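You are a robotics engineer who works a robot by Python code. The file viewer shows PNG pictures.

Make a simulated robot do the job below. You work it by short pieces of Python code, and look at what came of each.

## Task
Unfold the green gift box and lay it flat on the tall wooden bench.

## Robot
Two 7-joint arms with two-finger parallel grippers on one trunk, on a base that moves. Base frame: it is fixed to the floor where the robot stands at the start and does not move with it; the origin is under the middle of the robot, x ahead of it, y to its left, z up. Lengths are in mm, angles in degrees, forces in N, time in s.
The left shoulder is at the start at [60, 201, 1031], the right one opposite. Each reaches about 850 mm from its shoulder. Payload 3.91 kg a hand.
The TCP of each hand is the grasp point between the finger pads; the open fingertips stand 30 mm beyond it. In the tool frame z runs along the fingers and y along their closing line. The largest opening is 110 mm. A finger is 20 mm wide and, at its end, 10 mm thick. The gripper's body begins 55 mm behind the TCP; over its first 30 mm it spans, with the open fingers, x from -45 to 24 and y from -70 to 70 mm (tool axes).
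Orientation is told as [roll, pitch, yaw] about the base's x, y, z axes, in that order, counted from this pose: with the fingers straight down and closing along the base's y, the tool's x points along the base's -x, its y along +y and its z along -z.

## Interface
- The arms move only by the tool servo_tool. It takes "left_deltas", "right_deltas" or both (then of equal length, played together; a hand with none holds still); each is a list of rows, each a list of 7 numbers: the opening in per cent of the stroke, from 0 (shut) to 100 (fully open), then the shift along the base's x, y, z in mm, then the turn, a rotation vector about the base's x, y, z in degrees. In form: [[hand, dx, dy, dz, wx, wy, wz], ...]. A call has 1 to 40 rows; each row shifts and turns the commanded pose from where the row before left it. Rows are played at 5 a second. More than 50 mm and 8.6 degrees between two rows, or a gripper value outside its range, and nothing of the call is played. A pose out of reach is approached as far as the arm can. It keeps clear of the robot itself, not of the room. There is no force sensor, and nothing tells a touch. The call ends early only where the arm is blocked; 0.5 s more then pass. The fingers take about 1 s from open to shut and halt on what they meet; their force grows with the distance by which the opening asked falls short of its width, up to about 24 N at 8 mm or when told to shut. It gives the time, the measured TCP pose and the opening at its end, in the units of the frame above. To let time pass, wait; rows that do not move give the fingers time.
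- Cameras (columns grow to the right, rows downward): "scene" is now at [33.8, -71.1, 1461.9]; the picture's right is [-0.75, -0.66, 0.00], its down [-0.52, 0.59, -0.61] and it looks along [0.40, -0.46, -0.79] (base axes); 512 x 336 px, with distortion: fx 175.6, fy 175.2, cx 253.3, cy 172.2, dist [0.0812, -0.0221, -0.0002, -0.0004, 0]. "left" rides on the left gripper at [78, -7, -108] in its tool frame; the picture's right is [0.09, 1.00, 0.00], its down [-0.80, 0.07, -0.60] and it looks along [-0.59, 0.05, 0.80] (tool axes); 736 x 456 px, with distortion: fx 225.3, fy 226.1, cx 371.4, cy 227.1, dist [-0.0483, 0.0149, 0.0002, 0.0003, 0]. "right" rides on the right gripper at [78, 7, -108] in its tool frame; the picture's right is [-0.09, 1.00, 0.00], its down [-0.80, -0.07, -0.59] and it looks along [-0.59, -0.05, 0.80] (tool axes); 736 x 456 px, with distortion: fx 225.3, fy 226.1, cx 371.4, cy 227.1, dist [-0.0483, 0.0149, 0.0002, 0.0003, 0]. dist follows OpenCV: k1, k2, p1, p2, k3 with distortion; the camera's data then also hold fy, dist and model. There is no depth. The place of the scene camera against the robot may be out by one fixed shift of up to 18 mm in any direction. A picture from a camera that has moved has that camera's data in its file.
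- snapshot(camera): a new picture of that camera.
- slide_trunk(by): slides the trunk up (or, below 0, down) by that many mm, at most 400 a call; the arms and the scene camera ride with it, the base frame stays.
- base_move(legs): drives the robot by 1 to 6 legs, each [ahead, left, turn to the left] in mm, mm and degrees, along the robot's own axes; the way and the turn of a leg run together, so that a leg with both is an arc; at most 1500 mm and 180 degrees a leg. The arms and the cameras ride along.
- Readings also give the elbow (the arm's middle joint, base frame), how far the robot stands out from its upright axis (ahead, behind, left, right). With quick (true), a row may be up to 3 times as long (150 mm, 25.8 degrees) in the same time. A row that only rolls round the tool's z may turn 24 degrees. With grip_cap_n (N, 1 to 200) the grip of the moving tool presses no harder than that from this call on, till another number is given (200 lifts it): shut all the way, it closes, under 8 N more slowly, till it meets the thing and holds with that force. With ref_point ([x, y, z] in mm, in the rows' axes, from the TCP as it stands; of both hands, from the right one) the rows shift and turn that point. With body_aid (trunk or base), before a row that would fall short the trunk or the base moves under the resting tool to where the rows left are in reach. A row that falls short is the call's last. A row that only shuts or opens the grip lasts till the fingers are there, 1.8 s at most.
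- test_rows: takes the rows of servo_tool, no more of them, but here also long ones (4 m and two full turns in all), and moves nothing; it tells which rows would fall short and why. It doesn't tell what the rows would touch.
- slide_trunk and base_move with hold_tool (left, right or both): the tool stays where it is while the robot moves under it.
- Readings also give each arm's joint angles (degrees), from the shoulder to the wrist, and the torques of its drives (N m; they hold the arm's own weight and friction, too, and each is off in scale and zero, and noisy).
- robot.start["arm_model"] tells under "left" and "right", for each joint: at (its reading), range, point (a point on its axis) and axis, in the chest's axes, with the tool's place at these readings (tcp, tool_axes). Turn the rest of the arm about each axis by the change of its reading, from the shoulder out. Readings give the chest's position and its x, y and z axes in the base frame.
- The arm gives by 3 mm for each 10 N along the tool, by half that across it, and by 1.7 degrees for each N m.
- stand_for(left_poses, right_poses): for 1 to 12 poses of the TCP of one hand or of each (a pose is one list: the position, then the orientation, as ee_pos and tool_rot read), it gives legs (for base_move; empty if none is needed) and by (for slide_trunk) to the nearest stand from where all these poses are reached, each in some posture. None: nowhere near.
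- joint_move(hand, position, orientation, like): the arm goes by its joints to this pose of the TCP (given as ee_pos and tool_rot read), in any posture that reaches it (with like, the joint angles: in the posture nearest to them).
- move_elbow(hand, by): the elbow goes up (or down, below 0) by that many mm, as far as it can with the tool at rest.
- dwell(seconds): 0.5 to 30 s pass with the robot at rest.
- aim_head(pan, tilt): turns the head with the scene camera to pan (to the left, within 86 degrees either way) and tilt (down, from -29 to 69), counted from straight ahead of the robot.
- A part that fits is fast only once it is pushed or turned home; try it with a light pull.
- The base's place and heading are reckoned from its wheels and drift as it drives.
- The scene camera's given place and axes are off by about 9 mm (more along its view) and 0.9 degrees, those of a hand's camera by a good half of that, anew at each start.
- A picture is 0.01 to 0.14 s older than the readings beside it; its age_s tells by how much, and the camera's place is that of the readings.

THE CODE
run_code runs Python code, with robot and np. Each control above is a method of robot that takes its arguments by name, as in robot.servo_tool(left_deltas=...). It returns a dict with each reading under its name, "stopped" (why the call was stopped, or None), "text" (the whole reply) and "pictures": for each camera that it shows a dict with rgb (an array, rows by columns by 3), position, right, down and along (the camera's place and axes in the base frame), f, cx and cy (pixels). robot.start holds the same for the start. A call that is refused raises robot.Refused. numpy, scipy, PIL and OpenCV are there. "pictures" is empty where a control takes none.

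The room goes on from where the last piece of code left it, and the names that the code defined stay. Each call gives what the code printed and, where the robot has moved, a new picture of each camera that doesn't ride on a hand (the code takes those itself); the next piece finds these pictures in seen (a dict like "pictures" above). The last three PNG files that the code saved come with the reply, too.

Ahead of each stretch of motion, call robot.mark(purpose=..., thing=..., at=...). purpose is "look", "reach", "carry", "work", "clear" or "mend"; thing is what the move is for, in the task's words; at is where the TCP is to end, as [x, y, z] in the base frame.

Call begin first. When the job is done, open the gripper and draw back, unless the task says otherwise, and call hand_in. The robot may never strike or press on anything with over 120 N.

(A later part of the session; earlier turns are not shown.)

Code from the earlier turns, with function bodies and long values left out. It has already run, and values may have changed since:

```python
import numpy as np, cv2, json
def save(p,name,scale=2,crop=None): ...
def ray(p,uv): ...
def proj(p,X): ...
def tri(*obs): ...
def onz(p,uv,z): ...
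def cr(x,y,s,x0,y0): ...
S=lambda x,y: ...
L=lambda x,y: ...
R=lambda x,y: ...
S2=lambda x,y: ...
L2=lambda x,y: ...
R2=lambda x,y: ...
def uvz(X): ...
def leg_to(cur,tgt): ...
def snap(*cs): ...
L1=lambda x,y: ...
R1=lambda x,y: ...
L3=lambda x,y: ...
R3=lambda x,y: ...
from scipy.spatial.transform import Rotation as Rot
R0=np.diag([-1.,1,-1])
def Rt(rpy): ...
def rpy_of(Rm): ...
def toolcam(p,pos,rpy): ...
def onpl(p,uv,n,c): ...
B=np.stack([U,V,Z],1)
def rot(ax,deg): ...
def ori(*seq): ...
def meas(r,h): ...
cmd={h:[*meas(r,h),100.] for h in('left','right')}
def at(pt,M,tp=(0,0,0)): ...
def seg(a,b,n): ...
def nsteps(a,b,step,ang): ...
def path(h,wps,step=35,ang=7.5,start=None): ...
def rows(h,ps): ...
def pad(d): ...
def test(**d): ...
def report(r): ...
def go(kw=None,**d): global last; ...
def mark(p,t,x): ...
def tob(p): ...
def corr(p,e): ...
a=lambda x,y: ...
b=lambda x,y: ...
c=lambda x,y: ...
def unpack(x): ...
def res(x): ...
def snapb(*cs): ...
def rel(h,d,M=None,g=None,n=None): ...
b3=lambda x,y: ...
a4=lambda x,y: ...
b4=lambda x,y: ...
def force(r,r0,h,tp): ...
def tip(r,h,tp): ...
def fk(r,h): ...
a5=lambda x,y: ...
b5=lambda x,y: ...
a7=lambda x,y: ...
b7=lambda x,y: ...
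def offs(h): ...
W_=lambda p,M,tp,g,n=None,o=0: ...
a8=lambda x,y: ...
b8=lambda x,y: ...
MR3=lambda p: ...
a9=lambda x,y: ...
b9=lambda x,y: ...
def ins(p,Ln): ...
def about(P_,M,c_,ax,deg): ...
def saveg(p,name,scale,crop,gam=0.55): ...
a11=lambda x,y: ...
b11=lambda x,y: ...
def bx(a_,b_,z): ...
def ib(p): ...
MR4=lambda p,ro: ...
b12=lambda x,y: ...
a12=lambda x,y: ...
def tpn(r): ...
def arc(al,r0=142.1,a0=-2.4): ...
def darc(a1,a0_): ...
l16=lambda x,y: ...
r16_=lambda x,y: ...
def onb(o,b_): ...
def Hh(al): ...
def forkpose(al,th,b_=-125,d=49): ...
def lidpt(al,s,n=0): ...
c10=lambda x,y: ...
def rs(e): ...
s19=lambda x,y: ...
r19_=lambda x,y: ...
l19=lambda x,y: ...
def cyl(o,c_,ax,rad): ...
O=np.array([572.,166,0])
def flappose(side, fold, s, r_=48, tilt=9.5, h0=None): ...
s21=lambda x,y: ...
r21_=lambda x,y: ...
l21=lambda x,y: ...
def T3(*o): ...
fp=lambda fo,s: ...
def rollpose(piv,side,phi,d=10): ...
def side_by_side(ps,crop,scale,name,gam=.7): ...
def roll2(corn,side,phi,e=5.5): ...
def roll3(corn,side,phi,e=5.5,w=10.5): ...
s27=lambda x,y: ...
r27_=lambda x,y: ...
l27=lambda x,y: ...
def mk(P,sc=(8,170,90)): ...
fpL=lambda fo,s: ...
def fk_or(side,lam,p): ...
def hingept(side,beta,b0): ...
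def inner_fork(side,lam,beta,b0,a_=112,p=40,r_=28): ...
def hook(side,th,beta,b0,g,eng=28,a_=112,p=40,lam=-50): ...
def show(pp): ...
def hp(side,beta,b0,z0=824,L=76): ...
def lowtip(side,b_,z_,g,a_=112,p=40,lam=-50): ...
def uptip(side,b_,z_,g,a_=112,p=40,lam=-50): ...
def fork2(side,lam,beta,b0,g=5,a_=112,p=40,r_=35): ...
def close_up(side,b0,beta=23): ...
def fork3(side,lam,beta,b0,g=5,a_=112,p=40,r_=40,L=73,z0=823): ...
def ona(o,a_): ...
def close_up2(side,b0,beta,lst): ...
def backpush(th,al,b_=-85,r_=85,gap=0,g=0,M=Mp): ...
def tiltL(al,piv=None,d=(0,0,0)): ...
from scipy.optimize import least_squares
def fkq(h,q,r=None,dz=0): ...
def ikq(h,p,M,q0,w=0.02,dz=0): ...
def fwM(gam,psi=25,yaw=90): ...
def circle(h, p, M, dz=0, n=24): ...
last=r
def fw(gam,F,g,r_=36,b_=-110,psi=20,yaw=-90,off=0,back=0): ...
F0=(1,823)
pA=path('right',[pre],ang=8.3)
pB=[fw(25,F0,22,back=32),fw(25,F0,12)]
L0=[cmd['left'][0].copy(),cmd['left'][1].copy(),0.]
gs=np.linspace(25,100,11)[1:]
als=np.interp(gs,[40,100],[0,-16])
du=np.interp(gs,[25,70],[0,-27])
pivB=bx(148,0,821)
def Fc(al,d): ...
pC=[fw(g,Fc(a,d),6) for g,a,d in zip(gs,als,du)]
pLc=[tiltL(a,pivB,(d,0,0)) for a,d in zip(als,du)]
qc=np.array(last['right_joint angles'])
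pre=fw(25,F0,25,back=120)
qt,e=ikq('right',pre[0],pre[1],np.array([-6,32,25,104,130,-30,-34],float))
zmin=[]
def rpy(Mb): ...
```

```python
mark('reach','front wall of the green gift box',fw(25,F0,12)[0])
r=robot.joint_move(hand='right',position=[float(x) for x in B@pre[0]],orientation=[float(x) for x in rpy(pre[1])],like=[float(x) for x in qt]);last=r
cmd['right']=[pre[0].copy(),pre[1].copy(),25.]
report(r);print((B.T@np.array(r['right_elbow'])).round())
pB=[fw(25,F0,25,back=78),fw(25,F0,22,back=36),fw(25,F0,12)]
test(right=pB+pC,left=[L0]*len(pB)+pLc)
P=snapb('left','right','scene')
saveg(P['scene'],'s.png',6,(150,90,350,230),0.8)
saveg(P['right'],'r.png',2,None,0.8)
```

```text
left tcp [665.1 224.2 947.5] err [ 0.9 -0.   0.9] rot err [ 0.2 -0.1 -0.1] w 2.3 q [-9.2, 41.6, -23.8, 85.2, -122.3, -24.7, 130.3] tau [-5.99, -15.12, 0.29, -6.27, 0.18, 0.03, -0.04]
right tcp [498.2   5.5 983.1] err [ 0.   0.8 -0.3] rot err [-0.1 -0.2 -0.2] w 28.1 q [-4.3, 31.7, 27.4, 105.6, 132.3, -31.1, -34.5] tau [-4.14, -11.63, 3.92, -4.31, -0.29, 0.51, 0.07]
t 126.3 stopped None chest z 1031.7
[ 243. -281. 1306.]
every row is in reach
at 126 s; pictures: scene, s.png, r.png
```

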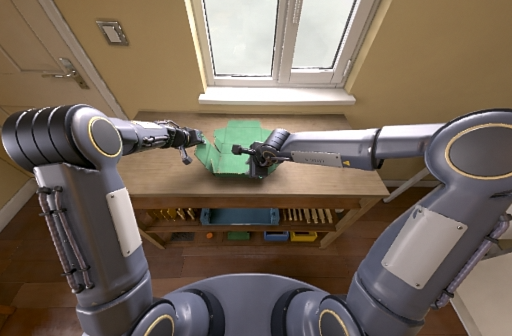

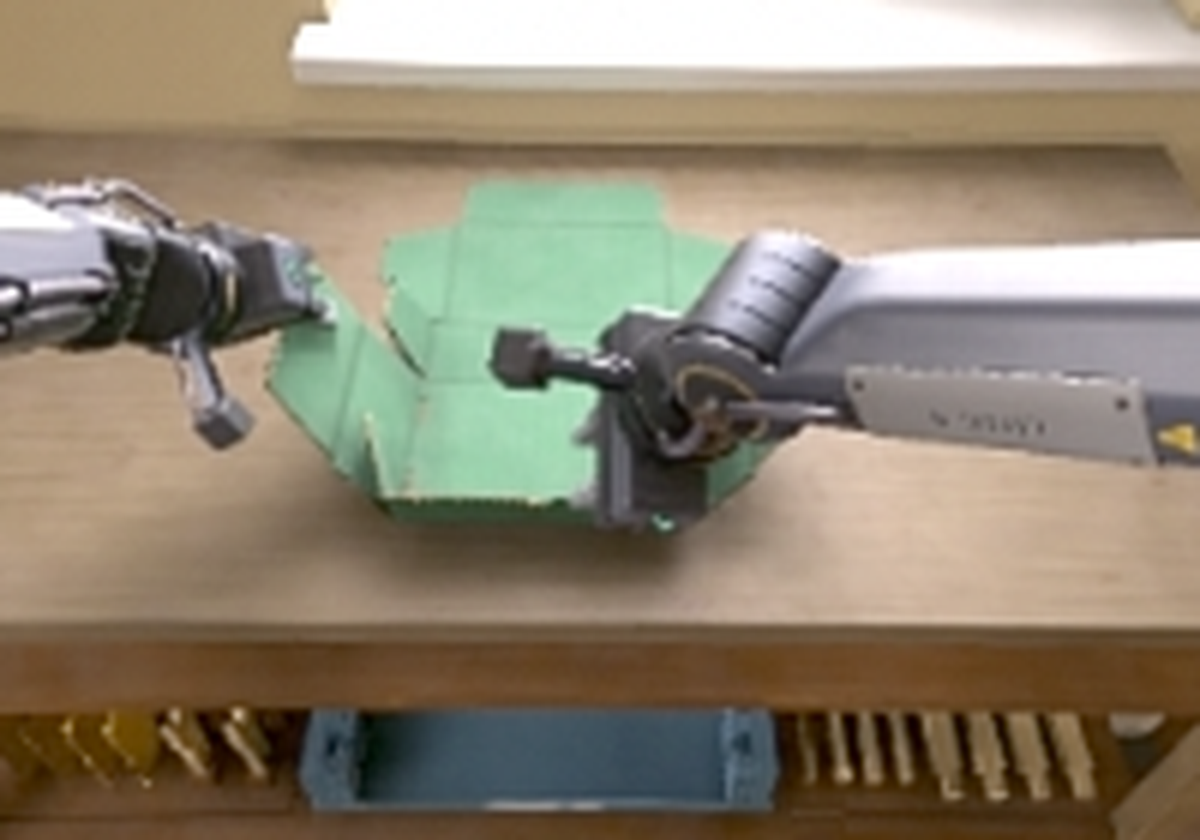

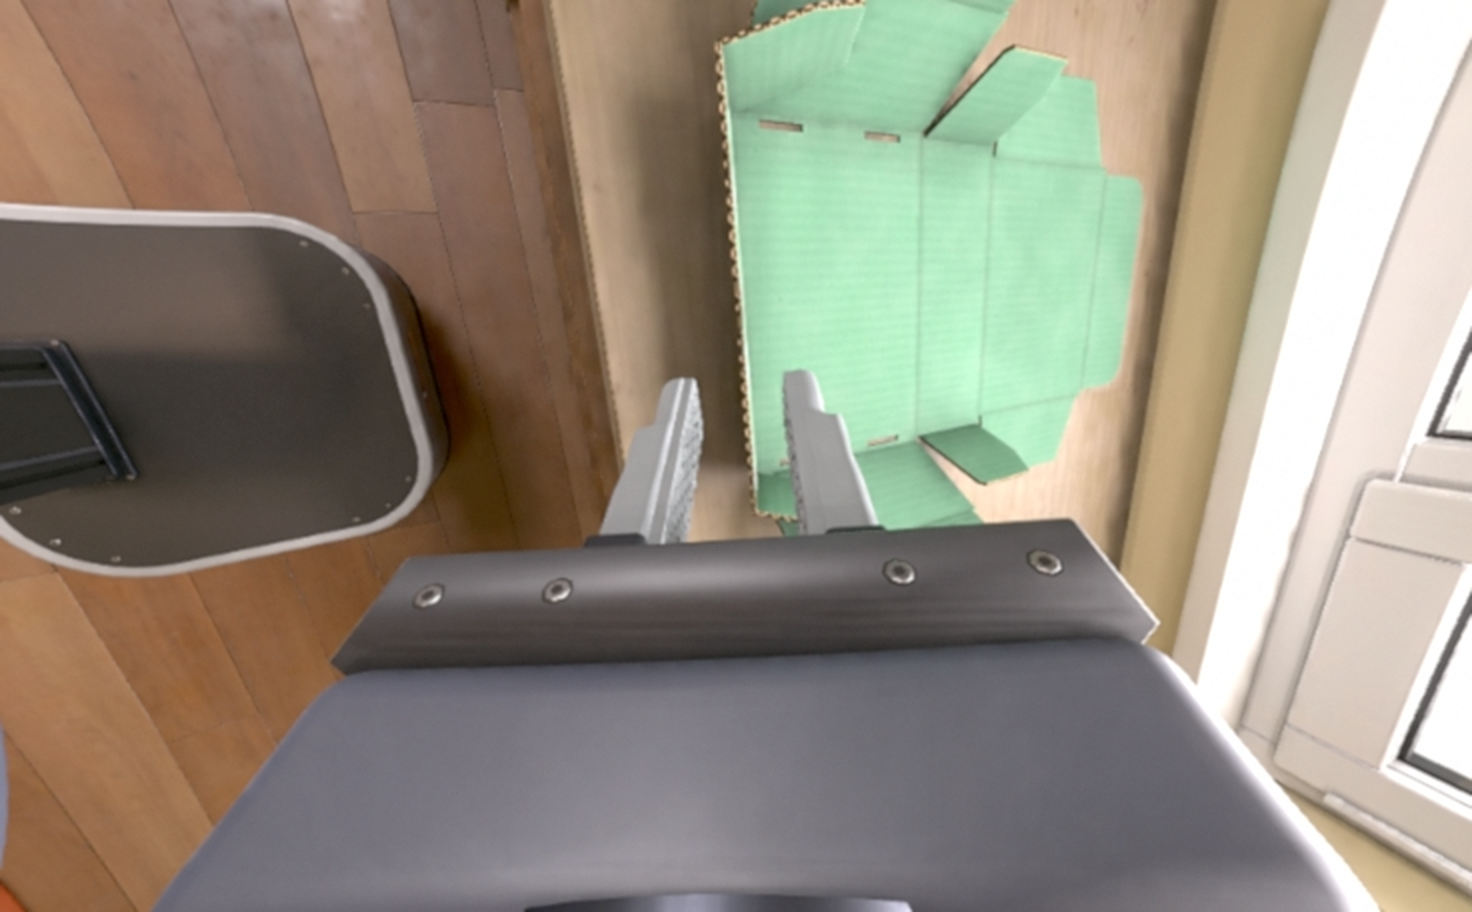

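```python
s_,l_,r_=mk(P,(6,150,90))
print('edge',[onz(*r_(*q),820.7).tolist() for q in((554,30),(570,160),(592,300),(620,455))])
print('wall top',T3(r_(718,44),s_(380,497)),[ib(cyl(r_(*q),bx(1,0,823),[0,1,0],71)[0]).tolist() for q in((718,44),(736,280),(754,512))])
print('front crease',[ib(onz(*r_(*q),824)).tolist() for q in((731,113),(742,300),(758,472))])
print('slots',[ib(onz(*r_(*q),824)).tolist() for q in((759,124),(802,128),(865,134),(899,138))])
bodypts=np.array([[x,y,z] for x in(-45,24) for y in np.linspace(-70,70,15) for z in(-55,-85)]+[[78+x,7+y,-108+z] for x in(-20,20) for y in(-20,20) for z in(-20,20)])
def clear(pp):
    for p,M,g in pp:
        X=p+bodypts@M.T
        d=np.hypot(np.maximum(480-X[:,0],0),np.maximum(X[:,2]-820.7,0));i=d.argmin()
        tipz=min((p+M@[x,y*(g*.55+t),z])[2] for x in(-10,10) for y in(-1,1) for t,z in((10,30),(14,2),(14,-55)))
        print(round(d[i],1),X[i].round(),'finger low',round(tipz,1))
gs=np.linspace(25,101,11)[1:];als=np.interp(gs,[40,101],[0,-16]);du=np.interp(gs,[25,70],[0,-30]);gg=np.interp(gs,[25,60,90],[8,6,3.5])
pC=[fw(g,Fc(a,d),k) for g,a,d,k in zip(gs,als,du,gg)];pLc=[tiltL(a,pivB,(d,0,0)) for a,d in zip(als,du)]
clear(pC)
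```

```text
edge [[482.2, 191.8, 820.7], [480.1, 132.9, 820.7], [480.1, 61.2, 820.7], [481.7, -31.4, 820.7]]
wall top (array([-29.6,  -7. , 889. ]), [0.5, 0.5]) [[-29.3, -6.6, 887.2], [-29.9, -104.7, 886.9], [-30.5, -226.7, 886.6]]
front crease [[2.4, -5.6, 824.0], [-0.3, -110.8, 824.0], [1.3, -226.9, 824.0]]
slots [[20.2, -10.0, 824.0], [50.1, -9.9, 824.0], [98.8, -9.8, 824.0], [127.8, -10.0, 824.0]]
55.3 [455. -15. 870.] finger low 842.8
49.1 [452. -15. 861.] finger low 839.0
47.8 [443. -15. 851.] finger low 840.0
47.4 [442. -15. 849.] finger low 840.8
47.4 [436. -15. 840.] finger low 841.5
47.1 [437. -15. 839.] finger low 842.2
42.0 [439. -15. 830.] finger low 843.0
36.5 [443. -15. 821.] finger low 841.8
28.3 [452. -15. 783.] finger low 835.5
16.0 [464. -15. 776.] finger low 825.0
at 126 s; pictures: none, as the robot has not moved
```

```python
test(right=pB+pC,left=[L0]*len(pB)+pLc)
mark('reach','front wall of the green gift box',pB[-1][0])
r=go(right=pB)
if r['stopped'] is None:
    mark('work','front wall of the green gift box',pC[-1][0])
    r=go(right=pC,left=pLc)
print((B.T@np.array(r['right_elbow'])).round())
P=snapb('left','right','scene')
saveg(P['scene'],'s.png',6,(150,90,350,230),0.8)
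saveg(P['left'],'l.png',2,None,0.8)
saveg(P['right'],'r.png',2,None,0.8)
```

```text
right hand would fall short: row 8, 9, 10, 11, 12 (row 8: the arm would meet the other arm; short by 7.0 mm and 6.0 degrees; another posture of the arm reaches the last pose; with body_aid the robot looks for a place from which the rows are in reach)
left tcp [665.  224.2 947.6] err [0.7 0.  1. ] rot err [ 0.2 -0.1  0. ] w 2.3 q [-9.3, 41.4, -23.9, 85.3, -122.4, -24.7, 130.4] tau [-5.67, -14.56, 0.41, -6.47, 0.16, -0.08, -0.11]
right tcp [544.5  46.5 882.4] err [-1.4  0.8  1.2] rot err [-0.1  0.2  0. ] w 13.0 q [-12.4, 49.7, 15.0, 96.7, 120.9, -20.8, -24.7] tau [-5.52, -15.43, 3.83, -3.34, -0.23, 0.6, 0.08]
t 127.5 stopped None chest z 1030.2
left tcp [651.4 224.7 952.8] err [-19.6   0.6  -4.3] rot err [  0.3 -10.3   0.4] w 2.3 q [-15.1, 41.9, -32.2, 83.8, -129.1, -31.8, 141.9] tau [-5.75, -14.96, -0.6, -5.92, 0.1, -0.12, -0.01]
right tcp [499.4  46.3 868.6] err [13.2  0.5 17.4] rot err [-0.3 44.5 -0.2] w 8.5 q [-78.7, 84.8, -62.2, 120.1, 163.1, 45.0, -13.1] tau [-2.39, -12.6, -4.21, -0.45, 0.39, 0.25, 0.01]
t 129.6 stopped None chest z 1030.4
[ 130.  103. 1173.]
at 130 s; pictures: scene, s.png, l.png, r.png
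```

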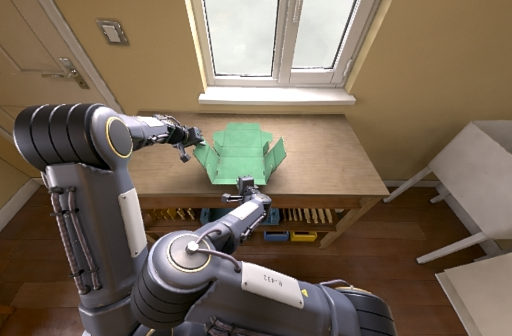

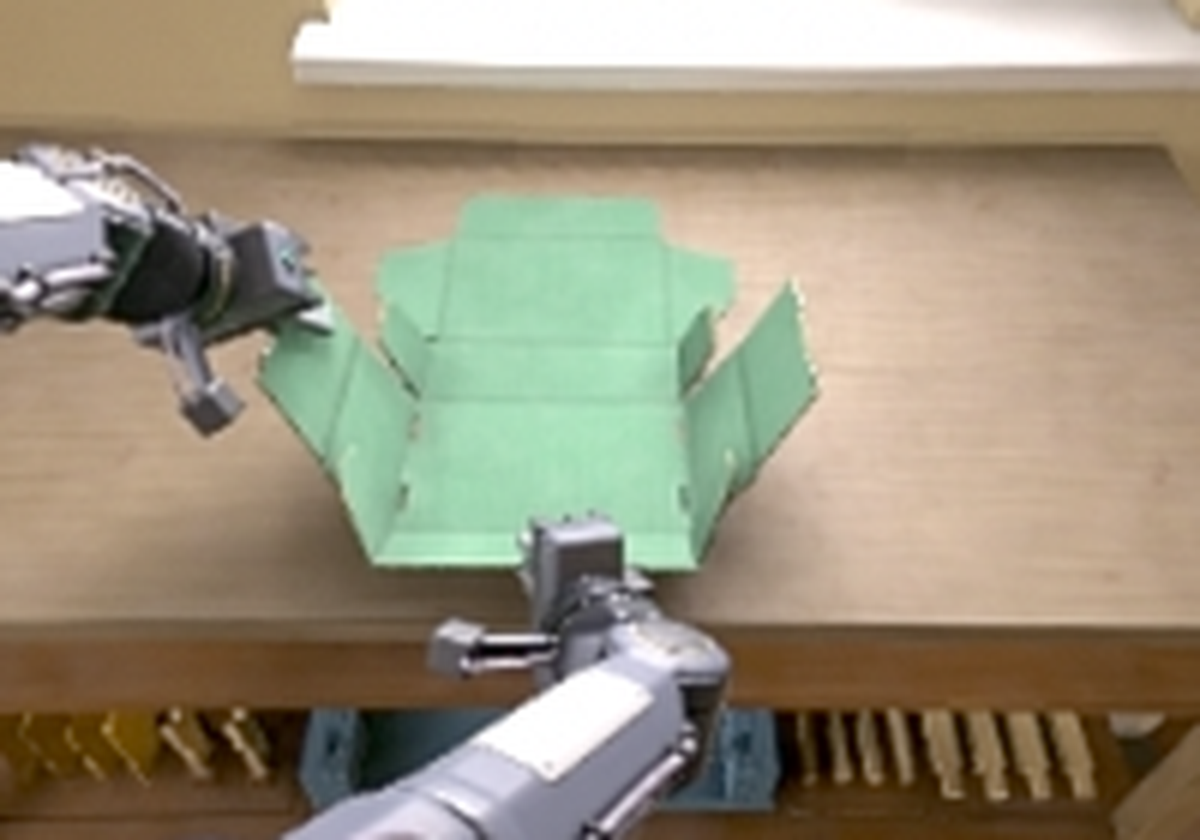

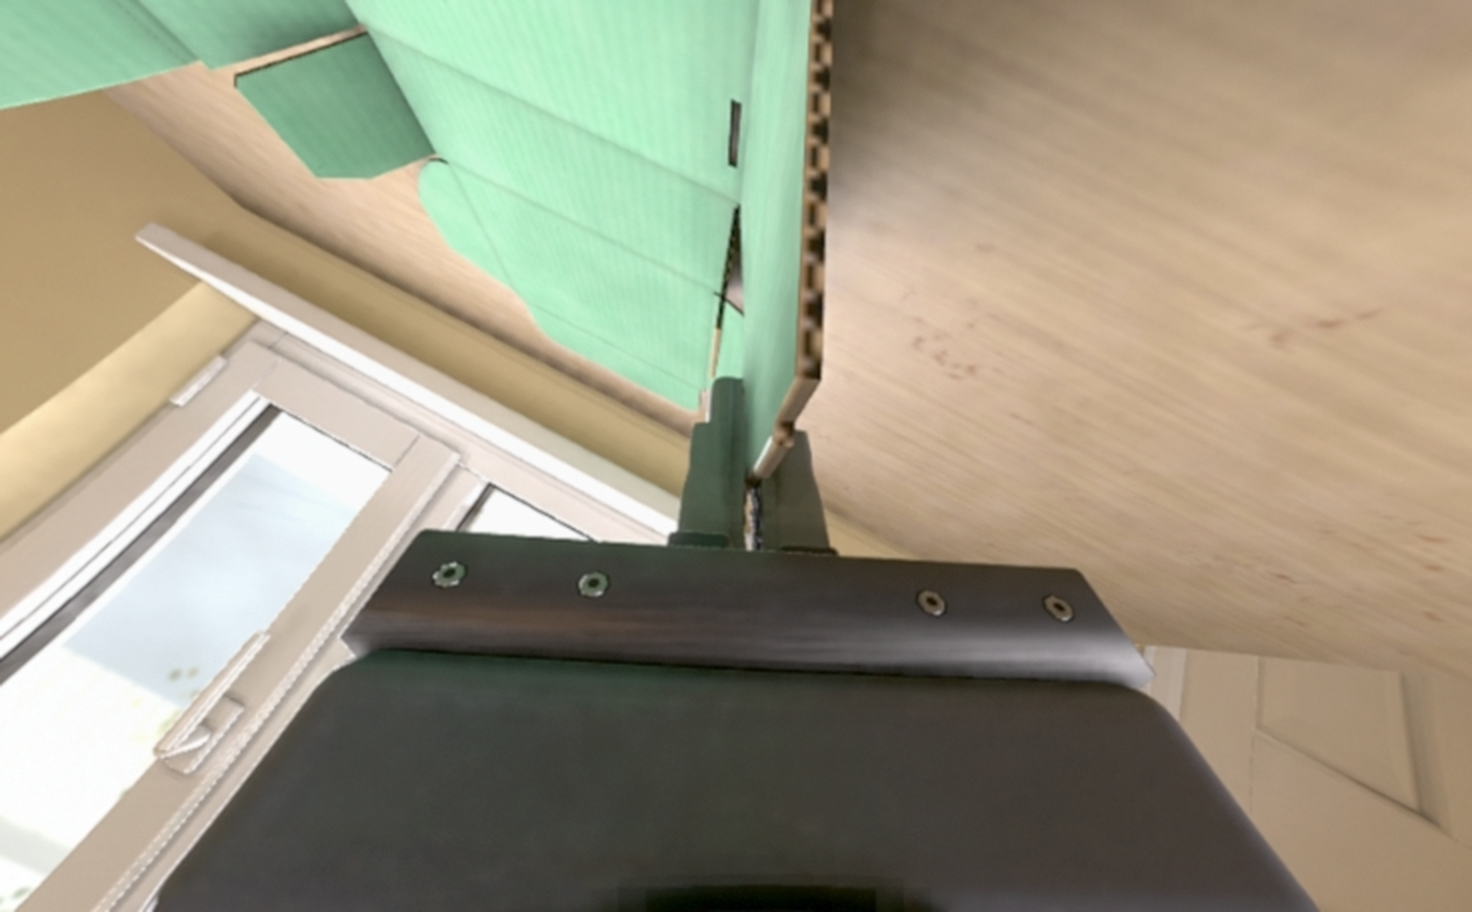

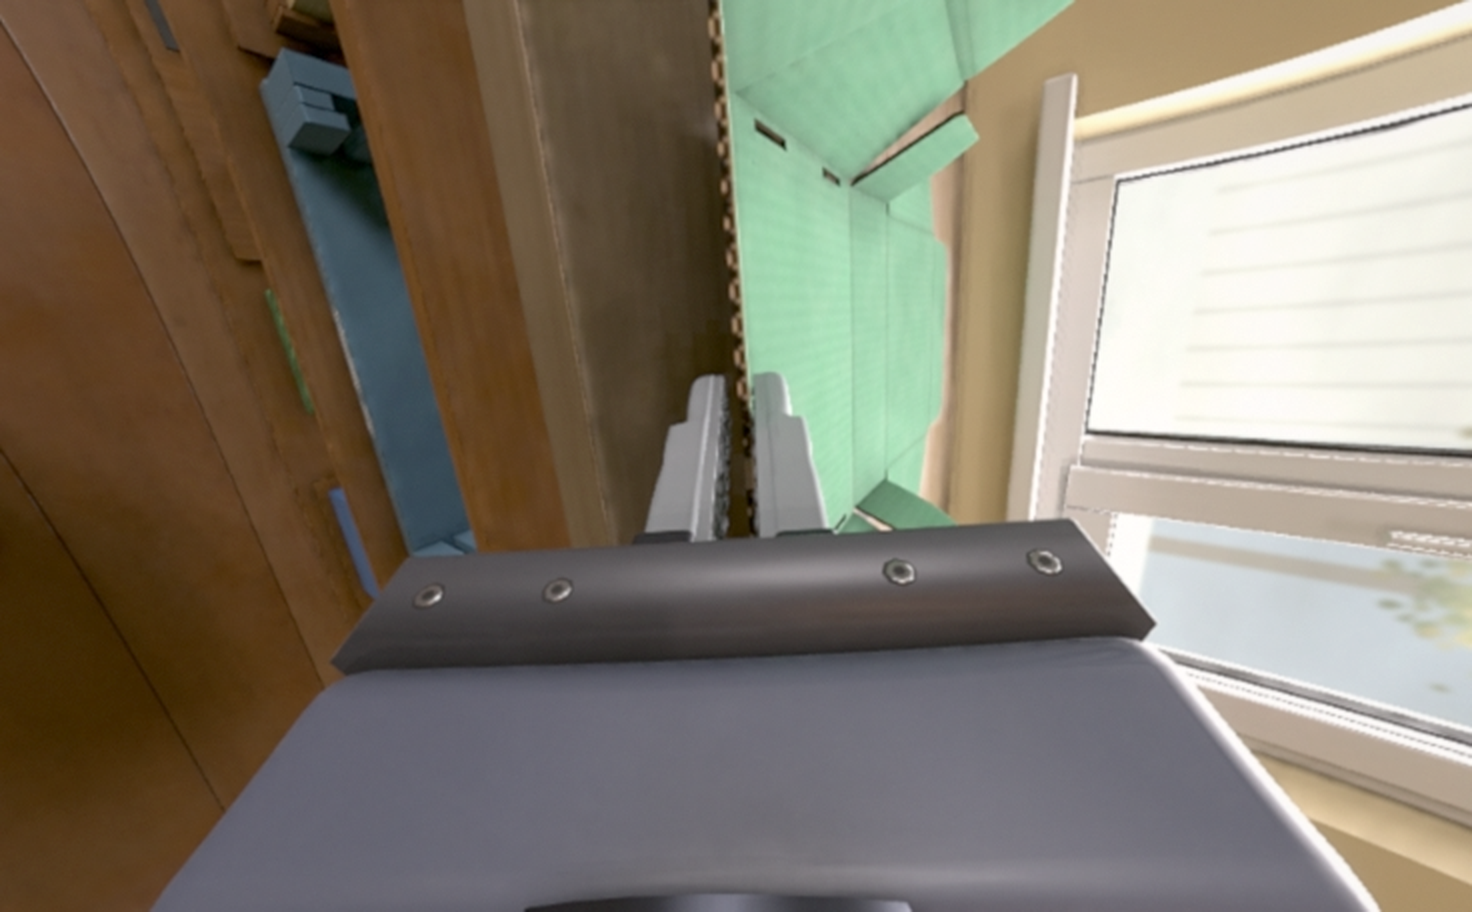

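```python
print(r['text'][:1500])
cmd['left']=[x.copy() if hasattr(x,'copy') else x for x in pLc[4]]
p,M=meas(r,'right');cmd['right']=[p.copy(),M.copy(),gg[4]]
report(r)
def swivel(h,p,M,q0,sgn,n=26,dphi=10):
    S=fkq(h,q0)[0][1];out=[];q=np.array(q0,float)
    for k in range(n):
        Ps=fkq(h,q)[0];ax=Ps[5]-S;ax/=np.linalg.norm(ax);tgt=S+rot(ax,sgn*dphi)@(Ps[3]-S)
        def f(x):
            P_,t,Mq=fkq(h,x);return np.r_[t-p,3*np.degrees(Rot.from_matrix(Mq@M.T).as_rotvec()),.1*(P_[3]-tgt)]
        q=least_squares(f,q).x;out.append((q.round(),fkq(h,q)[0][3].round()))
    return out
qc=np.array(r['right_joint angles'])
for sg in(1,):
    for q,e in swivel('right',p,M,qc,sg,n=18): print(q,e)
```

```text
time: 129.6
left_ee_pos: [689.1, -5.6, 952.8]
left_tool_rot: [-27.7, -30.6, -1.6]
left_grip_width: 2.3
left_joint angles: [-15.1, 41.9, -32.2, 83.8, -129.1, -31.8, 141.9]
left_joint torques: [-5.75, -14.96, -0.6, -5.92, 0.1, -0.12, -0.01]
left_elbow: [345.3, 133.4, 1288.5]
right_ee_pos: [486.2, -123.1, 868.6]
right_tool_rot: [58.0, 10.6, -92.7]
right_grip_width: 8.5
right_joint angles: [-78.7, 84.8, -62.2, 120.1, 163.1, 45.0, -13.1]
right_joint torques: [-2.39, -12.6, -4.21, -0.45, 0.39, 0.25, 0.01]
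right_elbow: [156.7, 54.3, 1172.6]
right hand out of reach, approached as far as the arm can: row 5 (row 5: the arm would meet the other arm; short by 8.0 mm and 6.0 degrees)
left joints allow a turn about the tool's z of: [330.0, -30.0]
right joints allow a turn about the tool's z of: [180.0, 0.0]
trunk travel left (down, up): [-475.0, 115.0]
robot x, y, heading: [6.4, 2.8, -18.9]
stands out: [676.0, 287.0, 340.0, 287.0]
chest position: [6.8, 4.0, 1030.4]
chest axes: [[0.9449, -0.3273, -0.0019], [0.3273, 0.9449, -0.001], [0.0022, 0.0003, 1.0]]
head pan, tilt: [-0.1, 50.1]
left tcp [651.4 224.7 952.8] err [-1.   0.6  1. ] rot err [ 0.3 -0.3  0.4] w 2.3 q [-15.1, 41.9, -32.2, 83.8, -129.1, -31.8, 141.9] tau [-5.75, -14.96, -0.6, -5.92, 0.1, -0.12, -0.01]
right tcp [499.4  46.3 868.6] err [0. 0. 0.] rot err [0. 0. 0.] w 8.5 q [-78.7, 84.8, -62.2, 120.1, 163.1, 45.0, -13.1] tau [-2.39, -12.6, -4.21, -0.45, 0.39, 0.25, 0.01]
t 129.6 stopped None chest z 1030.4
[-74.  78. -56. 120. 167.  43. -25.] [ 155.   81. 1205.]
[-69.  71. -49. 120. 173.  41. -38.] [ 180.   50. 1234.]
[-62.  66. -41. 120. 179.  41. -52.] [ 206.   15. 1255.]
[-55.  61. -32. 120. 185.  41. -66.] [ 233.  -23. 1269.]
[-46.  57. -22. 120. 190.  42. -79.] [ 260.  -64. 1274.]
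[-37.  54. -11. 120. 195.  44. -92.] [ 285. -105. 1271.]
[ -27.   54.    1.  120.  199.   47. -104.] [ 309. -147. 1260.]
[ -16.   55.   12.  120.  202.   50. -115.] [ 330. -186. 1241.]
[  -7.   57.   23.  120.  204.   53. -126.] [ 347. -223. 1215.]
[   2.   61.   33.  120.  206.   57. -136.] [ 361. -256. 1181.]
[   9.   66.   42.  120.  206.   61. -145.] [ 371. -284. 1143.]
[  15.   72.   50.  120.  206.   65. -154.] [ 376. -307. 1100.]
[  20.   79.   57.  120.  205.   69. -163.] [ 377. -323. 1054.]
[  24.   86.   63.  120.  203.   73. -172.] [ 373. -332. 1006.]
[  28.   93.   69.  120.  201.   76. -180.] [ 364. -334.  958.]
[  31.  101.   74.  120.  198.   79. -189.] [ 351. -328.  911.]
[  33.  109.   79.  120.  195.   82. -198.] [ 335. -316.  867.]
[  34.  117.   84.  120.  192.   84. -206.] [ 315. -297.  827.]
at 130 s; pictures: none, as the robot has not moved
```

```python
Fnow=Fc(als[4],du[4]);print(Fnow,als[4],du[4])
p0,M0=cmd['right'][0].copy(),cmd['right'][1].copy()
out=[[p0-M0[:,2]*15+M0[:,1]*8,M0,28.],[p0-M0[:,2]*55+M0[:,1]*16+[0,0,10],M0,30.],[p0-M0[:,2]*88+M0[:,1]*20+[0,0,35],M0,25.]]
show(out);test(right=out)
qs,e=ikq('right',out[-1][0],out[-1][1],qc);print(qs.round(),e)
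for back in(90,120):
 pre=fw(36,Fnow,25,back=back)
 for q0 in([20,62,66,110,80,-55,-10],[26,80,80,110,60,-75,-15]):
  qt,e=ikq('right',pre[0],pre[1],np.array(q0,float));print(back,qt.round(),e)
  for t in np.linspace(0,1,9):
    Ps,p,M=fkq('right',qs+(qt-qs)*t);cs=[ib(p+M@[x,y,30]) for x in(-10,10) for y in(-24,24)]
    print('   ',ib(p+M@[0,0,30]).round(),'lowest',round(min(c[2] for c in cs)),'cam',ib(p+M@[78,7,-108]).round(),'wrist',ib(Ps[5]).round(),'elb',Ps[3].round())
```

```text
(np.float64(-23.309040070568585), np.float64(838.4382637485699)) -6.032786885245902 -25.333333333333332
0 g 28.0 tip+ [ -47.9 -114.6  880.3] tip- [ -64.9 -114.7  854.6] z [ 0.78  0.34 -0.52] x [-0.28  0.94  0.18]
1 g 30.0 tip+ [ -74.2 -128.1  918.7] tip- [ -92.5 -128.2  891.2] z [ 0.78  0.34 -0.52] x [-0.28  0.94  0.18]
2 g 25.0 tip+ [ -99.4 -139.2  961.9] tip- [-114.6 -139.3  939. ] z [ 0.78  0.34 -0.52] x [-0.28  0.94  0.18]
every row is in reach
[-91.  65. -72. 133. 148.  38. -13.] 0.008232394215713399
90 [ 23.  55.  71. 120.  75. -58.   3.] 0.005114387407046106
    [-107. -139.  950.] lowest 929 cam [-233. -113. 1042.] wrist [-291. -219. 1073.] elb [  60.   43. 1272.]
    [-151. -168.  826.] lowest 811 cam [-236. -119.  950.] wrist [-280. -215. 1016.] elb [ 135.   30. 1274.]
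    [-217. -182.  749.] lowest 741 cam [-263. -120.  887.] wrist [-282. -208.  973.] elb [ 203.    1. 1269.]
    [-274. -175.  715.] lowest 712 cam [-295. -109.  858.] wrist [-289. -194.  949.] elb [ 262.  -42. 1260.]
    [-303. -152.  714.] lowest 712 cam [-314.  -91.  860.] wrist [-292. -178.  947.] elb [ 307.  -98. 1246.]
    [-296. -121.  737.] lowest 734 cam [-312.  -73.  887.] wrist [-285. -165.  967.] elb [ 337. -161. 1229.]
    [-252.  -97.  781.] lowest 774 cam [-284.  -64.  933.] wrist [-268. -164. 1005.] elb [ 349. -229. 1211.]
    [-178.  -98.  848.] lowest 836 cam [-236.  -75.  993.] wrist [-244. -182. 1056.] elb [ 344. -297. 1192.]
    [ -94. -141.  936.] lowest 919 cam [-180. -115. 1067.] wrist [-224. -221. 1115.] elb [ 322. -360. 1175.]
90 [ 27.  77.  88. 120.  66. -80.  -5.] 0.002430691190980395
    [-107. -139.  950.] lowest 929 cam [-233. -113. 1042.] wrist [-291. -219. 1073.] elb [  60.   43. 1272.]
    [-164. -181.  802.] lowest 789 cam [-245. -122.  925.] wrist [-284. -212. 1002.] elb [ 139.   41. 1262.]
    [-252. -207.  714.] lowest 709 cam [-293. -127.  845.] wrist [-296. -202.  945.] elb [ 214.   20. 1246.]
    [-330. -205.  678.] lowest 675 cam [-349. -119.  810.] wrist [-317. -183.  912.] elb [ 282.  -19. 1223.]
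    [-374. -173.  678.] lowest 673 cam [-386.  -95.  815.] wrist [-332. -158.  908.] elb [ 336.  -74. 1194.]
    [-369. -121.  704.] lowest 700 cam [-388.  -64.  850.] wrist [-330. -134.  935.] elb [ 372. -140. 1161.]
    [-312.  -73.  757.] lowest 752 cam [-349.  -41.  908.] wrist [-306. -129.  986.] elb [ 389. -213. 1125.]
    [-209.  -67.  838.] lowest 827 cam [-273.  -50.  983.] wrist [-264. -155. 1049.] elb [ 384. -289. 1088.]
    [ -94. -141.  936.] lowest 919 cam [-180. -115. 1067.] wrist [-224. -221. 1115.] elb [ 358. -361. 1053.]
120 [ 25.  51.  75. 122.  80. -59.   2.] 0.004257417772304959
    [-107. -139.  950.] lowest 929 cam [-233. -113. 1042.] wrist [-291. -219. 1073.] elb [  60.   43. 1272.]
    [-153. -168.  825.] lowest 810 cam [-237. -120.  951.] wrist [-281. -216. 1016.] elb [ 136.   28. 1276.]
    [-221. -179.  751.] lowest 743 cam [-265. -118.  891.] wrist [-285. -208.  975.] elb [ 204.   -5. 1273.]
    [-280. -169.  722.] lowest 719 cam [-297. -107.  866.] wrist [-292. -195.  955.] elb [ 262.  -52. 1265.]
    [-309. -145.  726.] lowest 724 cam [-316.  -89.  874.] wrist [-295. -179.  958.] elb [ 305. -110. 1253.]
    [-301. -118.  754.] lowest 751 cam [-313.  -74.  906.] wrist [-288. -168.  983.] elb [ 331. -175. 1239.]
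    [-257.  -99.  802.] lowest 795 cam [-287.  -69.  955.] wrist [-272. -171. 1025.] elb [ 339. -244. 1222.]
    [-187. -106.  870.] lowest 859 cam [-244.  -84. 1017.] wrist [-254. -192. 1079.] elb [ 329. -310. 1207.]
    [-111. -151.  959.] lowest 942 cam [-197. -125. 1089.] wrist [-241. -231. 1137.] elb [ 303. -371. 1193.]
120 [ 28.  73.  92. 122.  71. -83.  -4.] 0.0030592880391018826
    [-107. -139.  950.] lowest 929 cam [-233. -113. 1042.] wrist [-291. -219. 1073.] elb [  60.   43. 1272.]
    [-167. -180.  801.] lowest 789 cam [-247. -121.  925.] wrist [-286. -212. 1002.] elb [ 139.   39. 1264.]
    [-258. -206.  715.] lowest 711 cam [-296. -126.  847.] wrist [-300. -201.  946.] elb [ 215.   16. 1249.]
    [-338. -202.  684.] lowest 681 cam [-353. -116.  816.] wrist [-322. -182.  917.] elb [ 281.  -25. 1227.]
    [-382. -171.  688.] lowest 683 cam [-390.  -92.  826.] wrist [-337. -156.  919.] elb [ 334.  -80. 1200.]
    [-376. -122.  719.] lowest 715 cam [-392.  -63.  866.] wrist [-335. -135.  950.] elb [ 370. -147. 1169.]
    [-318.  -78.  776.] lowest 771 cam [-353.  -45.  927.] wrist [-311. -133. 1004.] elb [ 385. -221. 1136.]
    [-219.  -76.  859.] lowest 848 cam [-281.  -58. 1004.] wrist [-274. -163. 1071.] elb [ 379. -297. 1102.]
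    [-111. -151.  959.] lowest 942 cam [-197. -125. 1089.] wrist [-241. -231. 1137.] elb [ 352. -369. 1069.]
at 130 s; pictures: scene
```

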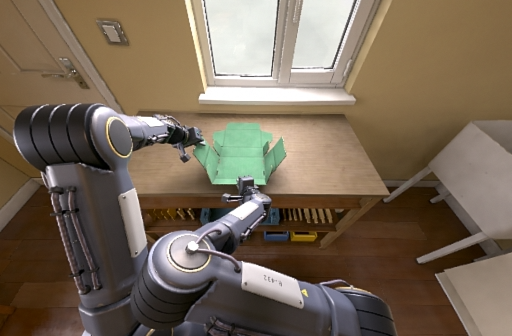

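```python
pre=fw(28,(Fnow[0]-12,Fnow[1]),25,back=100)
Mi=fwM(49,20,-90)
o2=[out[0],[at(bx(-84,-128,905),Mi,(0,0,30)),Mi,30.]]
o2+=path('right',[pre],start=o2[-1],ang=7.2)
show(o2);t=robot.test_rows(right_deltas=rows('right',o2));print(t['text'])
def ok(**d):
    d=pad(d);t=robot.test_rows(**{h+'_deltas':rows(h,v) for h,v in d.items()});print(t['text']);return t['text'].startswith('every row is in reach')
if ok(right=o2):
    mark('mend','front wall of the green gift box (arm posture)',pre[0])
    r=go(right=o2);print((B.T@np.array(r['right_elbow'])).round())
P=snapb('left','right','scene')
saveg(P['right'],'r.png',2,None,0.8)
```

```text
0 g 28.0 tip+ [ -47.9 -114.6  880.3] tip- [ -64.9 -114.7  854.6] z [ 0.78  0.34 -0.52] x [-0.28  0.94  0.18]
1 g 30.0 tip+ [ -73.2 -128.   917.5] tip- [ -94.8 -128.   892.5] z [ 0.71  0.34 -0.62] x [-0.26  0.94  0.22]
2 g 28.3 tip+ [ -76.3 -133.4  931.2] tip- [ -99.4 -133.4  910.3] z [ 0.63  0.34 -0.7 ] x [-0.23  0.94  0.25]
3 g 26.7 tip+ [ -79.9 -138.8  945.2] tip- [-104.  -138.8  928.4] z [ 0.54  0.34 -0.77] x [-0.2   0.94  0.28]
4 g 25.0 tip+ [ -84.2 -144.2  959.6] tip- [-108.5 -144.2  946.7] z [ 0.44  0.34 -0.83] x [-0.16  0.94  0.3 ]
every row is in reach
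every row is in reach
left tcp [651.1 224.2 952.7] err [-1.3  0.   0.9] rot err [ 0.1  0.2 -0. ] w 2.3 q [-15.2, 42.1, -32.6, 83.4, -129.5, -32.7, 142.6] tau [-6.03, -14.83, -0.63, -6.3, 0.1, 0.02, -0.01]
right tcp [463.1  14.  978.8] err [0.7 2.4 0.7] rot err [ 0.4 -0.3 -0.1] w 26.9 q [-76.8, 44.8, -65.1, 114.2, 67.4, 31.4, 53.7] tau [-2.25, -8.37, -1.74, -4.17, 0.35, -0.22, 0.02]
t 131.2 stopped None chest z 1030.5
[ 121.  -62. 1338.]
at 131 s; pictures: scene, r.png
```

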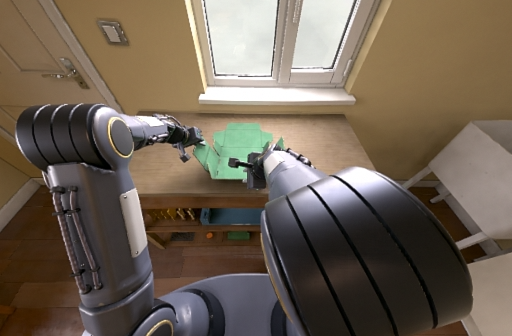

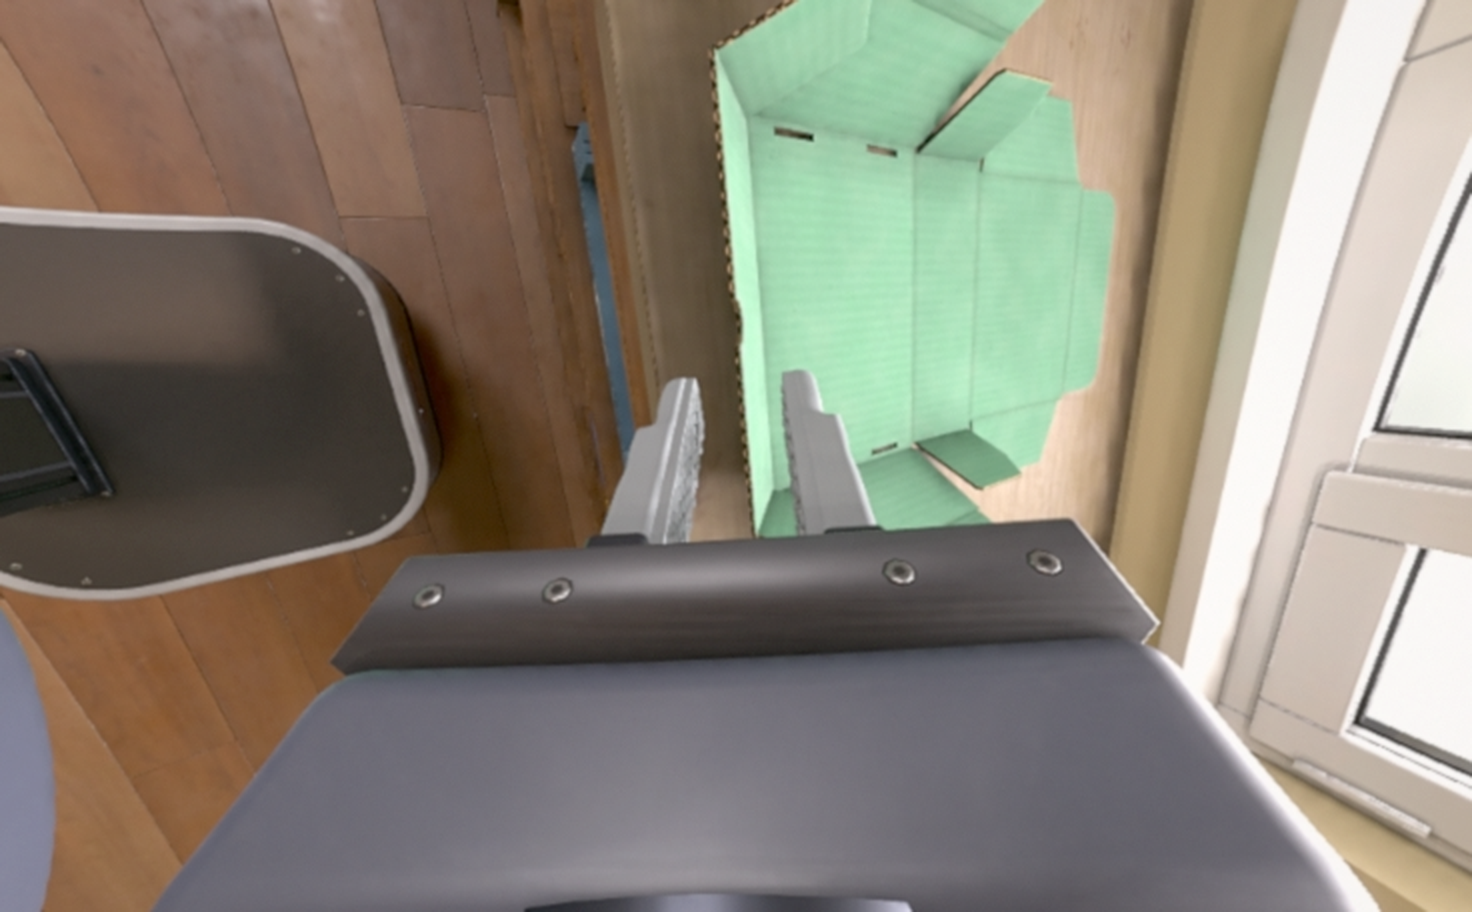

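```python
s_,l_,r_=mk(P,(6,150,90))
def onfloor(o,al,d):
    n=rot('v',-al)@[0,0,1];p0=pivB+[d,0,0]+3*n;p,dd=ray(*o);return ib(p+dd*((p0-p)@n/(dd@n)))
print('crease',[onfloor(r_(*q),als[4],du[4]).tolist() for q in((750,116),(762,300),(773,490))])
print('slots',[onfloor(r_(*q),als[4],du[4]).tolist() for q in((774,131),(813,137),(867,149),(897,155))])
tops=[ib(cyl(r_(*q),bx(Fnow[0],0,Fnow[1]),[0,1,0],71)[0]) for q in((712,50),(729,260),(752,520))];print(tops)
gnow=np.degrees(np.arctan2(Fnow[0]-tops[1][0],tops[1][2]-Fnow[1]));print(gnow)
qs=np.array(last['right_joint angles'])
for gam,back in((32,100),(32,125)):
 pre=fw(gam,(Fnow[0]-8,Fnow[1]),25,back=back)
 for q0 in([12,45,55,115,95,-45,0],[24,58,75,115,80,-60,-5]):
  qt,e=ikq('right',pre[0],pre[1],np.array(q0,float));print(back,qt.round(),e)
  for t in np.linspace(0,1,9):
    Ps,p,M=fkq('right',qs+(qt-qs)*t);cs=[ib(p+M@[x,y,30]) for x in(-10,10) for y in(-24,24)]
    print('   ',ib(p+M@[0,0,30]).round(),'lowest',round(min(c[2] for c in cs)),'cam',ib(p+M@[78,7,-108]).round(),'wrist',ib(Ps[5]).round(),'elb',Ps[3].round())
```

```text
crease [[-22.5, -5.2, 839.4], [-23.5, -104.9, 839.5], [-25.6, -228.3, 839.7]]
slots [[-6.3, -10.7, 837.6], [23.6, -10.1, 834.5], [71.0, -11.2, 829.5], [101.3, -11.3, 826.3]]
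[array([-68.4,  -6.5, 893.2]), array([-68.9, -89.5, 892.9]), array([ -68.8, -219.2,  892.9])]
39.93334471231964
100 [ 15.  40.  57. 118.  92. -42.  -1.] 0.0015671293145580543
    [ -98. -142.  955.] lowest 941 cam [-166. -116. 1096.] wrist [-203. -223. 1149.] elb [ 119.  -58. 1335.]
    [ -96. -134.  909.] lowest 895 cam [-162. -108. 1051.] wrist [-196. -215. 1106.] elb [ 163.  -76. 1332.]
    [ -99. -125.  876.] lowest 862 cam [-164. -101. 1018.] wrist [-195. -208. 1074.] elb [ 202. -101. 1325.]
    [-105. -116.  856.] lowest 843 cam [-169.  -93. 1000.] wrist [-199. -201. 1054.] elb [ 235. -133. 1317.]
    [-109. -109.  852.] lowest 838 cam [-174.  -87.  995.] wrist [-204. -196. 1048.] elb [ 260. -169. 1306.]
    [-111. -105.  861.] lowest 847 cam [-177.  -85. 1004.] wrist [-208. -194. 1056.] elb [ 277. -210. 1294.]
    [-109. -109.  882.] lowest 868 cam [-178.  -88. 1024.] wrist [-211. -197. 1074.] elb [ 285. -252. 1281.]
    [-104. -121.  912.] lowest 897 cam [-177.  -99. 1052.] wrist [-213. -207. 1102.] elb [ 284. -294. 1268.]
    [-100. -144.  949.] lowest 933 cam [-177. -118. 1085.] wrist [-217. -225. 1136.] elb [ 274. -335. 1256.]
100 [ 25.  56.  76. 118.  83. -62.  -2.] 0.0006911232295129636
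    [ -98. -142.  955.] lowest 941 cam [-166. -116. 1096.] wrist [-203. -223. 1149.] elb [ 119.  -58. 1335.]
    [ -99. -135.  890.] lowest 877 cam [-165. -103. 1031.] wrist [-196. -207. 1092.] elb [ 171.  -68. 1326.]
    [-111. -125.  839.] lowest 827 cam [-175.  -90.  980.] wrist [-201. -193. 1045.] elb [ 220.  -88. 1312.]
    [-127. -111.  808.] lowest 796 cam [-190.  -77.  949.] wrist [-211. -180. 1016.] elb [ 264. -119. 1293.]
    [-140.  -95.  799.] lowest 787 cam [-203.  -64.  941.] wrist [-221. -168. 1007.] elb [ 299. -159. 1272.]
    [-145.  -84.  812.] lowest 800 cam [-208.  -56.  955.] wrist [-227. -162. 1018.] elb [ 324. -206. 1248.]
    [-138.  -84.  845.] lowest 832 cam [-204.  -59.  987.] wrist [-227. -166. 1046.] elb [ 337. -259. 1221.]
    [-121. -102.  893.] lowest 878 cam [-192.  -78. 1033.] wrist [-222. -186. 1088.] elb [ 336. -313. 1194.]
    [-100. -144.  949.] lowest 933 cam [-177. -118. 1085.] wrist [-217. -225. 1136.] elb [ 322. -367. 1167.]
125 [ 18.  36.  61. 119.  97. -43.  -4.] 0.0031266023687687044
    [ -98. -142.  955.] lowest 941 cam [-166. -116. 1096.] wrist [-203. -223. 1149.] elb [ 119.  -58. 1335.]
    [ -96. -133.  911.] lowest 896 cam [-163. -109. 1053.] wrist [-196. -216. 1106.] elb [ 163.  -79. 1333.]
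    [-101. -123.  880.] lowest 866 cam [-165. -102. 1023.] wrist [-197. -210. 1076.] elb [ 202. -107. 1327.]
    [-106. -114.  865.] lowest 851 cam [-170.  -95. 1009.] wrist [-201. -204. 1060.] elb [ 233. -142. 1320.]
    [-111. -108.  864.] lowest 850 cam [-175.  -90. 1008.] wrist [-207. -200. 1058.] elb [ 255. -181. 1310.]
    [-112. -106.  878.] lowest 863 cam [-178.  -89. 1021.] wrist [-212. -199. 1069.] elb [ 268. -223. 1300.]
    [-112. -113.  901.] lowest 886 cam [-181.  -95. 1043.] wrist [-216. -204. 1092.] elb [ 272. -265. 1289.]
    [-112. -128.  933.] lowest 918 cam [-184. -107. 1072.] wrist [-222. -216. 1121.] elb [ 267. -306. 1278.]
    [-113. -153.  969.] lowest 953 cam [-190. -127. 1105.] wrist [-230. -233. 1156.] elb [ 253. -344. 1269.]
125 [ 27.  53.  80. 119.  87. -63.  -3.] 0.0014755385159235517
    [ -98. -142.  955.] lowest 941 cam [-166. -116. 1096.] wrist [-203. -223. 1149.] elb [ 119.  -58. 1335.]
    [-100. -133.  891.] lowest 877 cam [-166. -102. 1032.] wrist [-197. -207. 1092.] elb [ 171.  -70. 1326.]
    [-113. -122.  842.] lowest 829 cam [-176.  -89.  984.] wrist [-203. -193. 1047.] elb [ 220.  -92. 1313.]
    [-130. -108.  814.] lowest 802 cam [-191.  -76.  957.] wrist [-214. -180. 1021.] elb [ 263. -125. 1296.]
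    [-144.  -93.  809.] lowest 797 cam [-204.  -63.  952.] wrist [-224. -169. 1016.] elb [ 296. -167. 1276.]
    [-148.  -83.  826.] lowest 814 cam [-210.  -57.  970.] wrist [-231. -164. 1031.] elb [ 319. -216. 1253.]
    [-143.  -86.  863.] lowest 849 cam [-207.  -63. 1006.] wrist [-232. -171. 1063.] elb [ 329. -269. 1229.]
    [-128. -108.  912.] lowest 898 cam [-198.  -85. 1053.] wrist [-229. -193. 1106.] elb [ 325. -323. 1204.]
    [-113. -153.  969.] lowest 953 cam [-190. -127. 1105.] wrist [-230. -233. 1156.] elb [ 308. -376. 1179.]
at 131 s; pictures: none, as the robot has not moved
```

```python
for gam,back in((36,125),(36,150),(30,150),(40,150)):
 pre=fw(gam,(Fnow[0]-4,Fnow[1]),25,back=back)
 for q0 in([-15,28,20,120,90,-20,10],[0,30,40,120,90,-30,0],[12,35,55,120,90,-42,0]):
  qt,e=ikq('right',pre[0],pre[1],np.array(q0,float))
  tr=[fkq('right',qs+(qt-qs)*t) for t in np.linspace(0,1,17)]
  zs=[p[2] for _,p,M in tr];cs=np.array([ib(p+M@[x,y,30]) for _,p,M in tr for x in(-10,10) for y in(-24,24)])
  print(gam,back,qt.round(),'elb',tr[-1][0][3].round(),'sink',round(min(zs[0],zs[-1])-min(zs)),'gap to wall top',np.hypot(cs[:,0]+69,cs[:,2]-893).min().round(),'low',cs[:,2].min())
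```

```text
36 125 [-13.  23.  21. 123.  98. -22.   3.] elb [ 192. -274. 1334.] sink 44 gap to wall top 29.0 low 897.0
36 125 [  3.  26.  40. 123.  93. -29.   5.] elb [ 216. -303. 1313.] sink 66 gap to wall top 15.0 low 875.2
36 125 [ 15.  33.  56. 123.  88. -39.   5.] elb [ 244. -334. 1281.] sink 92 gap to wall top 14.0 low 849.3
36 150 [-10.  18.  26. 125. 107. -23.  -5.] elb [ 168. -287. 1339.] sink 35 gap to wall top 38.0 low 906.3
36 150 [  5.  21.  43. 125. 101. -29.  -1.] elb [ 188. -311. 1324.] sink 54 gap to wall top 21.0 low 887.1
36 150 [ 17.  28.  60. 125.  95. -38.   1.] elb [ 216. -340. 1296.] sink 79 gap to wall top 16.0 low 862.5
30 150 [  2.  22.  39. 117. 124. -31. -23.] elb [ 190. -306. 1324.] sink 35 gap to wall top 30.0 low 905.4
30 150 [ 13.  26.  52. 117. 116. -37. -18.] elb [ 210. -328. 1306.] sink 55 gap to wall top 17.0 low 886.1
30 150 [ 21.  33.  65. 117. 108. -45. -13.] elb [ 236. -353. 1276.] sink 79 gap to wall top 3.0 low 862.1
40 150 [-15.  17.  21. 130.  87. -22.  16.] elb [ 163. -280. 1343.] sink 43 gap to wall top 35.0 low 898.2
40 150 [  3.  21.  41. 130.  85. -29.  15.] elb [ 186. -307. 1326.] sink 63 gap to wall top 25.0 low 878.0
40 150 [ 16.  28.  59. 130.  83. -39.  13.] elb [ 217. -337. 1297.] sink 88 gap to wall top 20.0 low 853.5
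at 131 s; pictures: none, as the robot has not moved
```

```python
pre=fw(36,(Fnow[0]-4,Fnow[1]),25,back=125)
qt,e=ikq('right',pre[0],pre[1],np.array([-13,23,21,123,98,-22,3.]))
mark('mend','front wall of the green gift box (arm posture)',pre[0])
r=robot.joint_move(hand='right',position=[float(x) for x in B@pre[0]],orientation=[float(x) for x in rpy(pre[1])],like=[float(x) for x in qt]);last=r
cmd['right']=[pre[0].copy(),pre[1].copy(),25.]
report(r);print((B.T@np.array(r['right_elbow'])).round())
q=np.array(r['right_joint angles'])
for qq,e in swivel('right',pre[0],pre[1],q,1,n=9): print(qq,e)
```

```text
left tcp [652.  222.9 953.5] err [-0.5 -1.3  1.7] rot err [0.4 0.2 0.2] w 2.3 q [-15.2, 42.1, -32.6, 83.4, -129.5, -32.6, 142.5] tau [-6.02, -14.01, -0.56, -6.19, 0.2, 0.19, -0.01]
right tcp [437.9   2.3 984.7] err [-0.1 -0.7 -0.7] rot err [-0.2 -0.  -0.1] w 26.9 q [-14.2, 22.3, 20.1, 123.5, 98.0, -21.5, 3.7] tau [-3.59, -8.99, 2.59, -3.95, -0.27, 0.23, 0.0]
t 134.1 stopped None chest z 1030.6
[ 187. -276. 1334.]
[  3.  27.  41. 123.  92. -30.   5.] [ 219. -306. 1312.]
[ 14.  33.  56. 123.  88. -39.   5.] [ 246. -335. 1281.]
[ 21.  41.  67. 123.  85. -48.   5.] [ 273. -357. 1245.]
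[ 25.  48.  75. 123.  81. -58.   3.] [ 297. -371. 1205.]
[ 27.  57.  82. 123.  78. -67.   1.] [ 320. -378. 1161.]
[ 28.  65.  88. 123.  75. -75.  -1.] [ 339. -378. 1115.]
[ 28.  74.  93. 123.  71. -84.  -3.] [ 354. -369. 1069.]
[ 27.  82.  98. 123.  67. -93.  -7.] [ 366. -353. 1023.]
[  25.   90.  104.  123.   63. -101.  -11.] [ 373. -330.  980.]
at 134 s; pictures: scene
```

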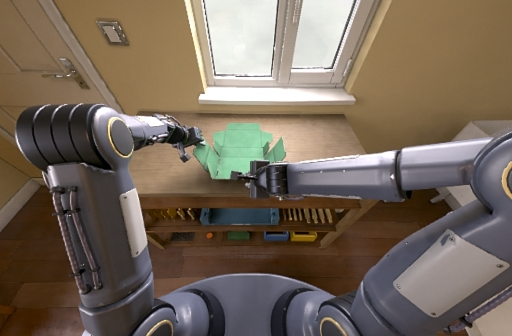

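```python
r=robot.move_elbow(hand='right',by=-170);last=r;report(r);print((B.T@np.array(r['right_elbow'])).round())
pB=[fw(37,(Fnow[0]-2,Fnow[1]),25,back=82),fw(39,Fnow,20,back=38),fw(40,Fnow,11)]
gs=np.linspace(40,101,9)[1:];als2=np.interp(gs,[48,101],[als[4],-16]);du2=np.interp(gs,[48,80],[du[4],-30]);gg=np.interp(gs,[40,60,90],[8,6,3.5])
pC=[fw(g,Fc(a,d),k) for g,a,d,k in zip(gs,als2,du2,gg)];pLc=[tiltL(a,pivB,(d,0,0)) for a,d in zip(als2,du2)]
print(ok(right=pB+pC,left=[cmd['left']]*len(pB)+pLc))
```

```text
left tcp [651.8 222.8 953.4] err [-0.6 -1.4  1.6] rot err [0.4 0.2 0.2] w 2.3 q [-15.3, 42.0, -32.6, 83.5, -129.5, -32.6, 142.5] tau [-6.08, -14.35, -0.48, -6.07, 0.25, 0.19, -0.01]
right tcp [438.9   1.6 985.4] err [ 1.  -1.4  0. ] rot err [-0.1 -0.  -0.1] w 26.9 q [26.9, 56.1, 81.8, 123.5, 78.6, -66.3, 1.7] tau [-4.53, -12.11, 5.82, -1.86, -0.78, 0.43, 0.08]
t 136.1 stopped None chest z 1030.6
[ 318. -378. 1161.]
every row is in reach
True
at 136 s; pictures: scene
```

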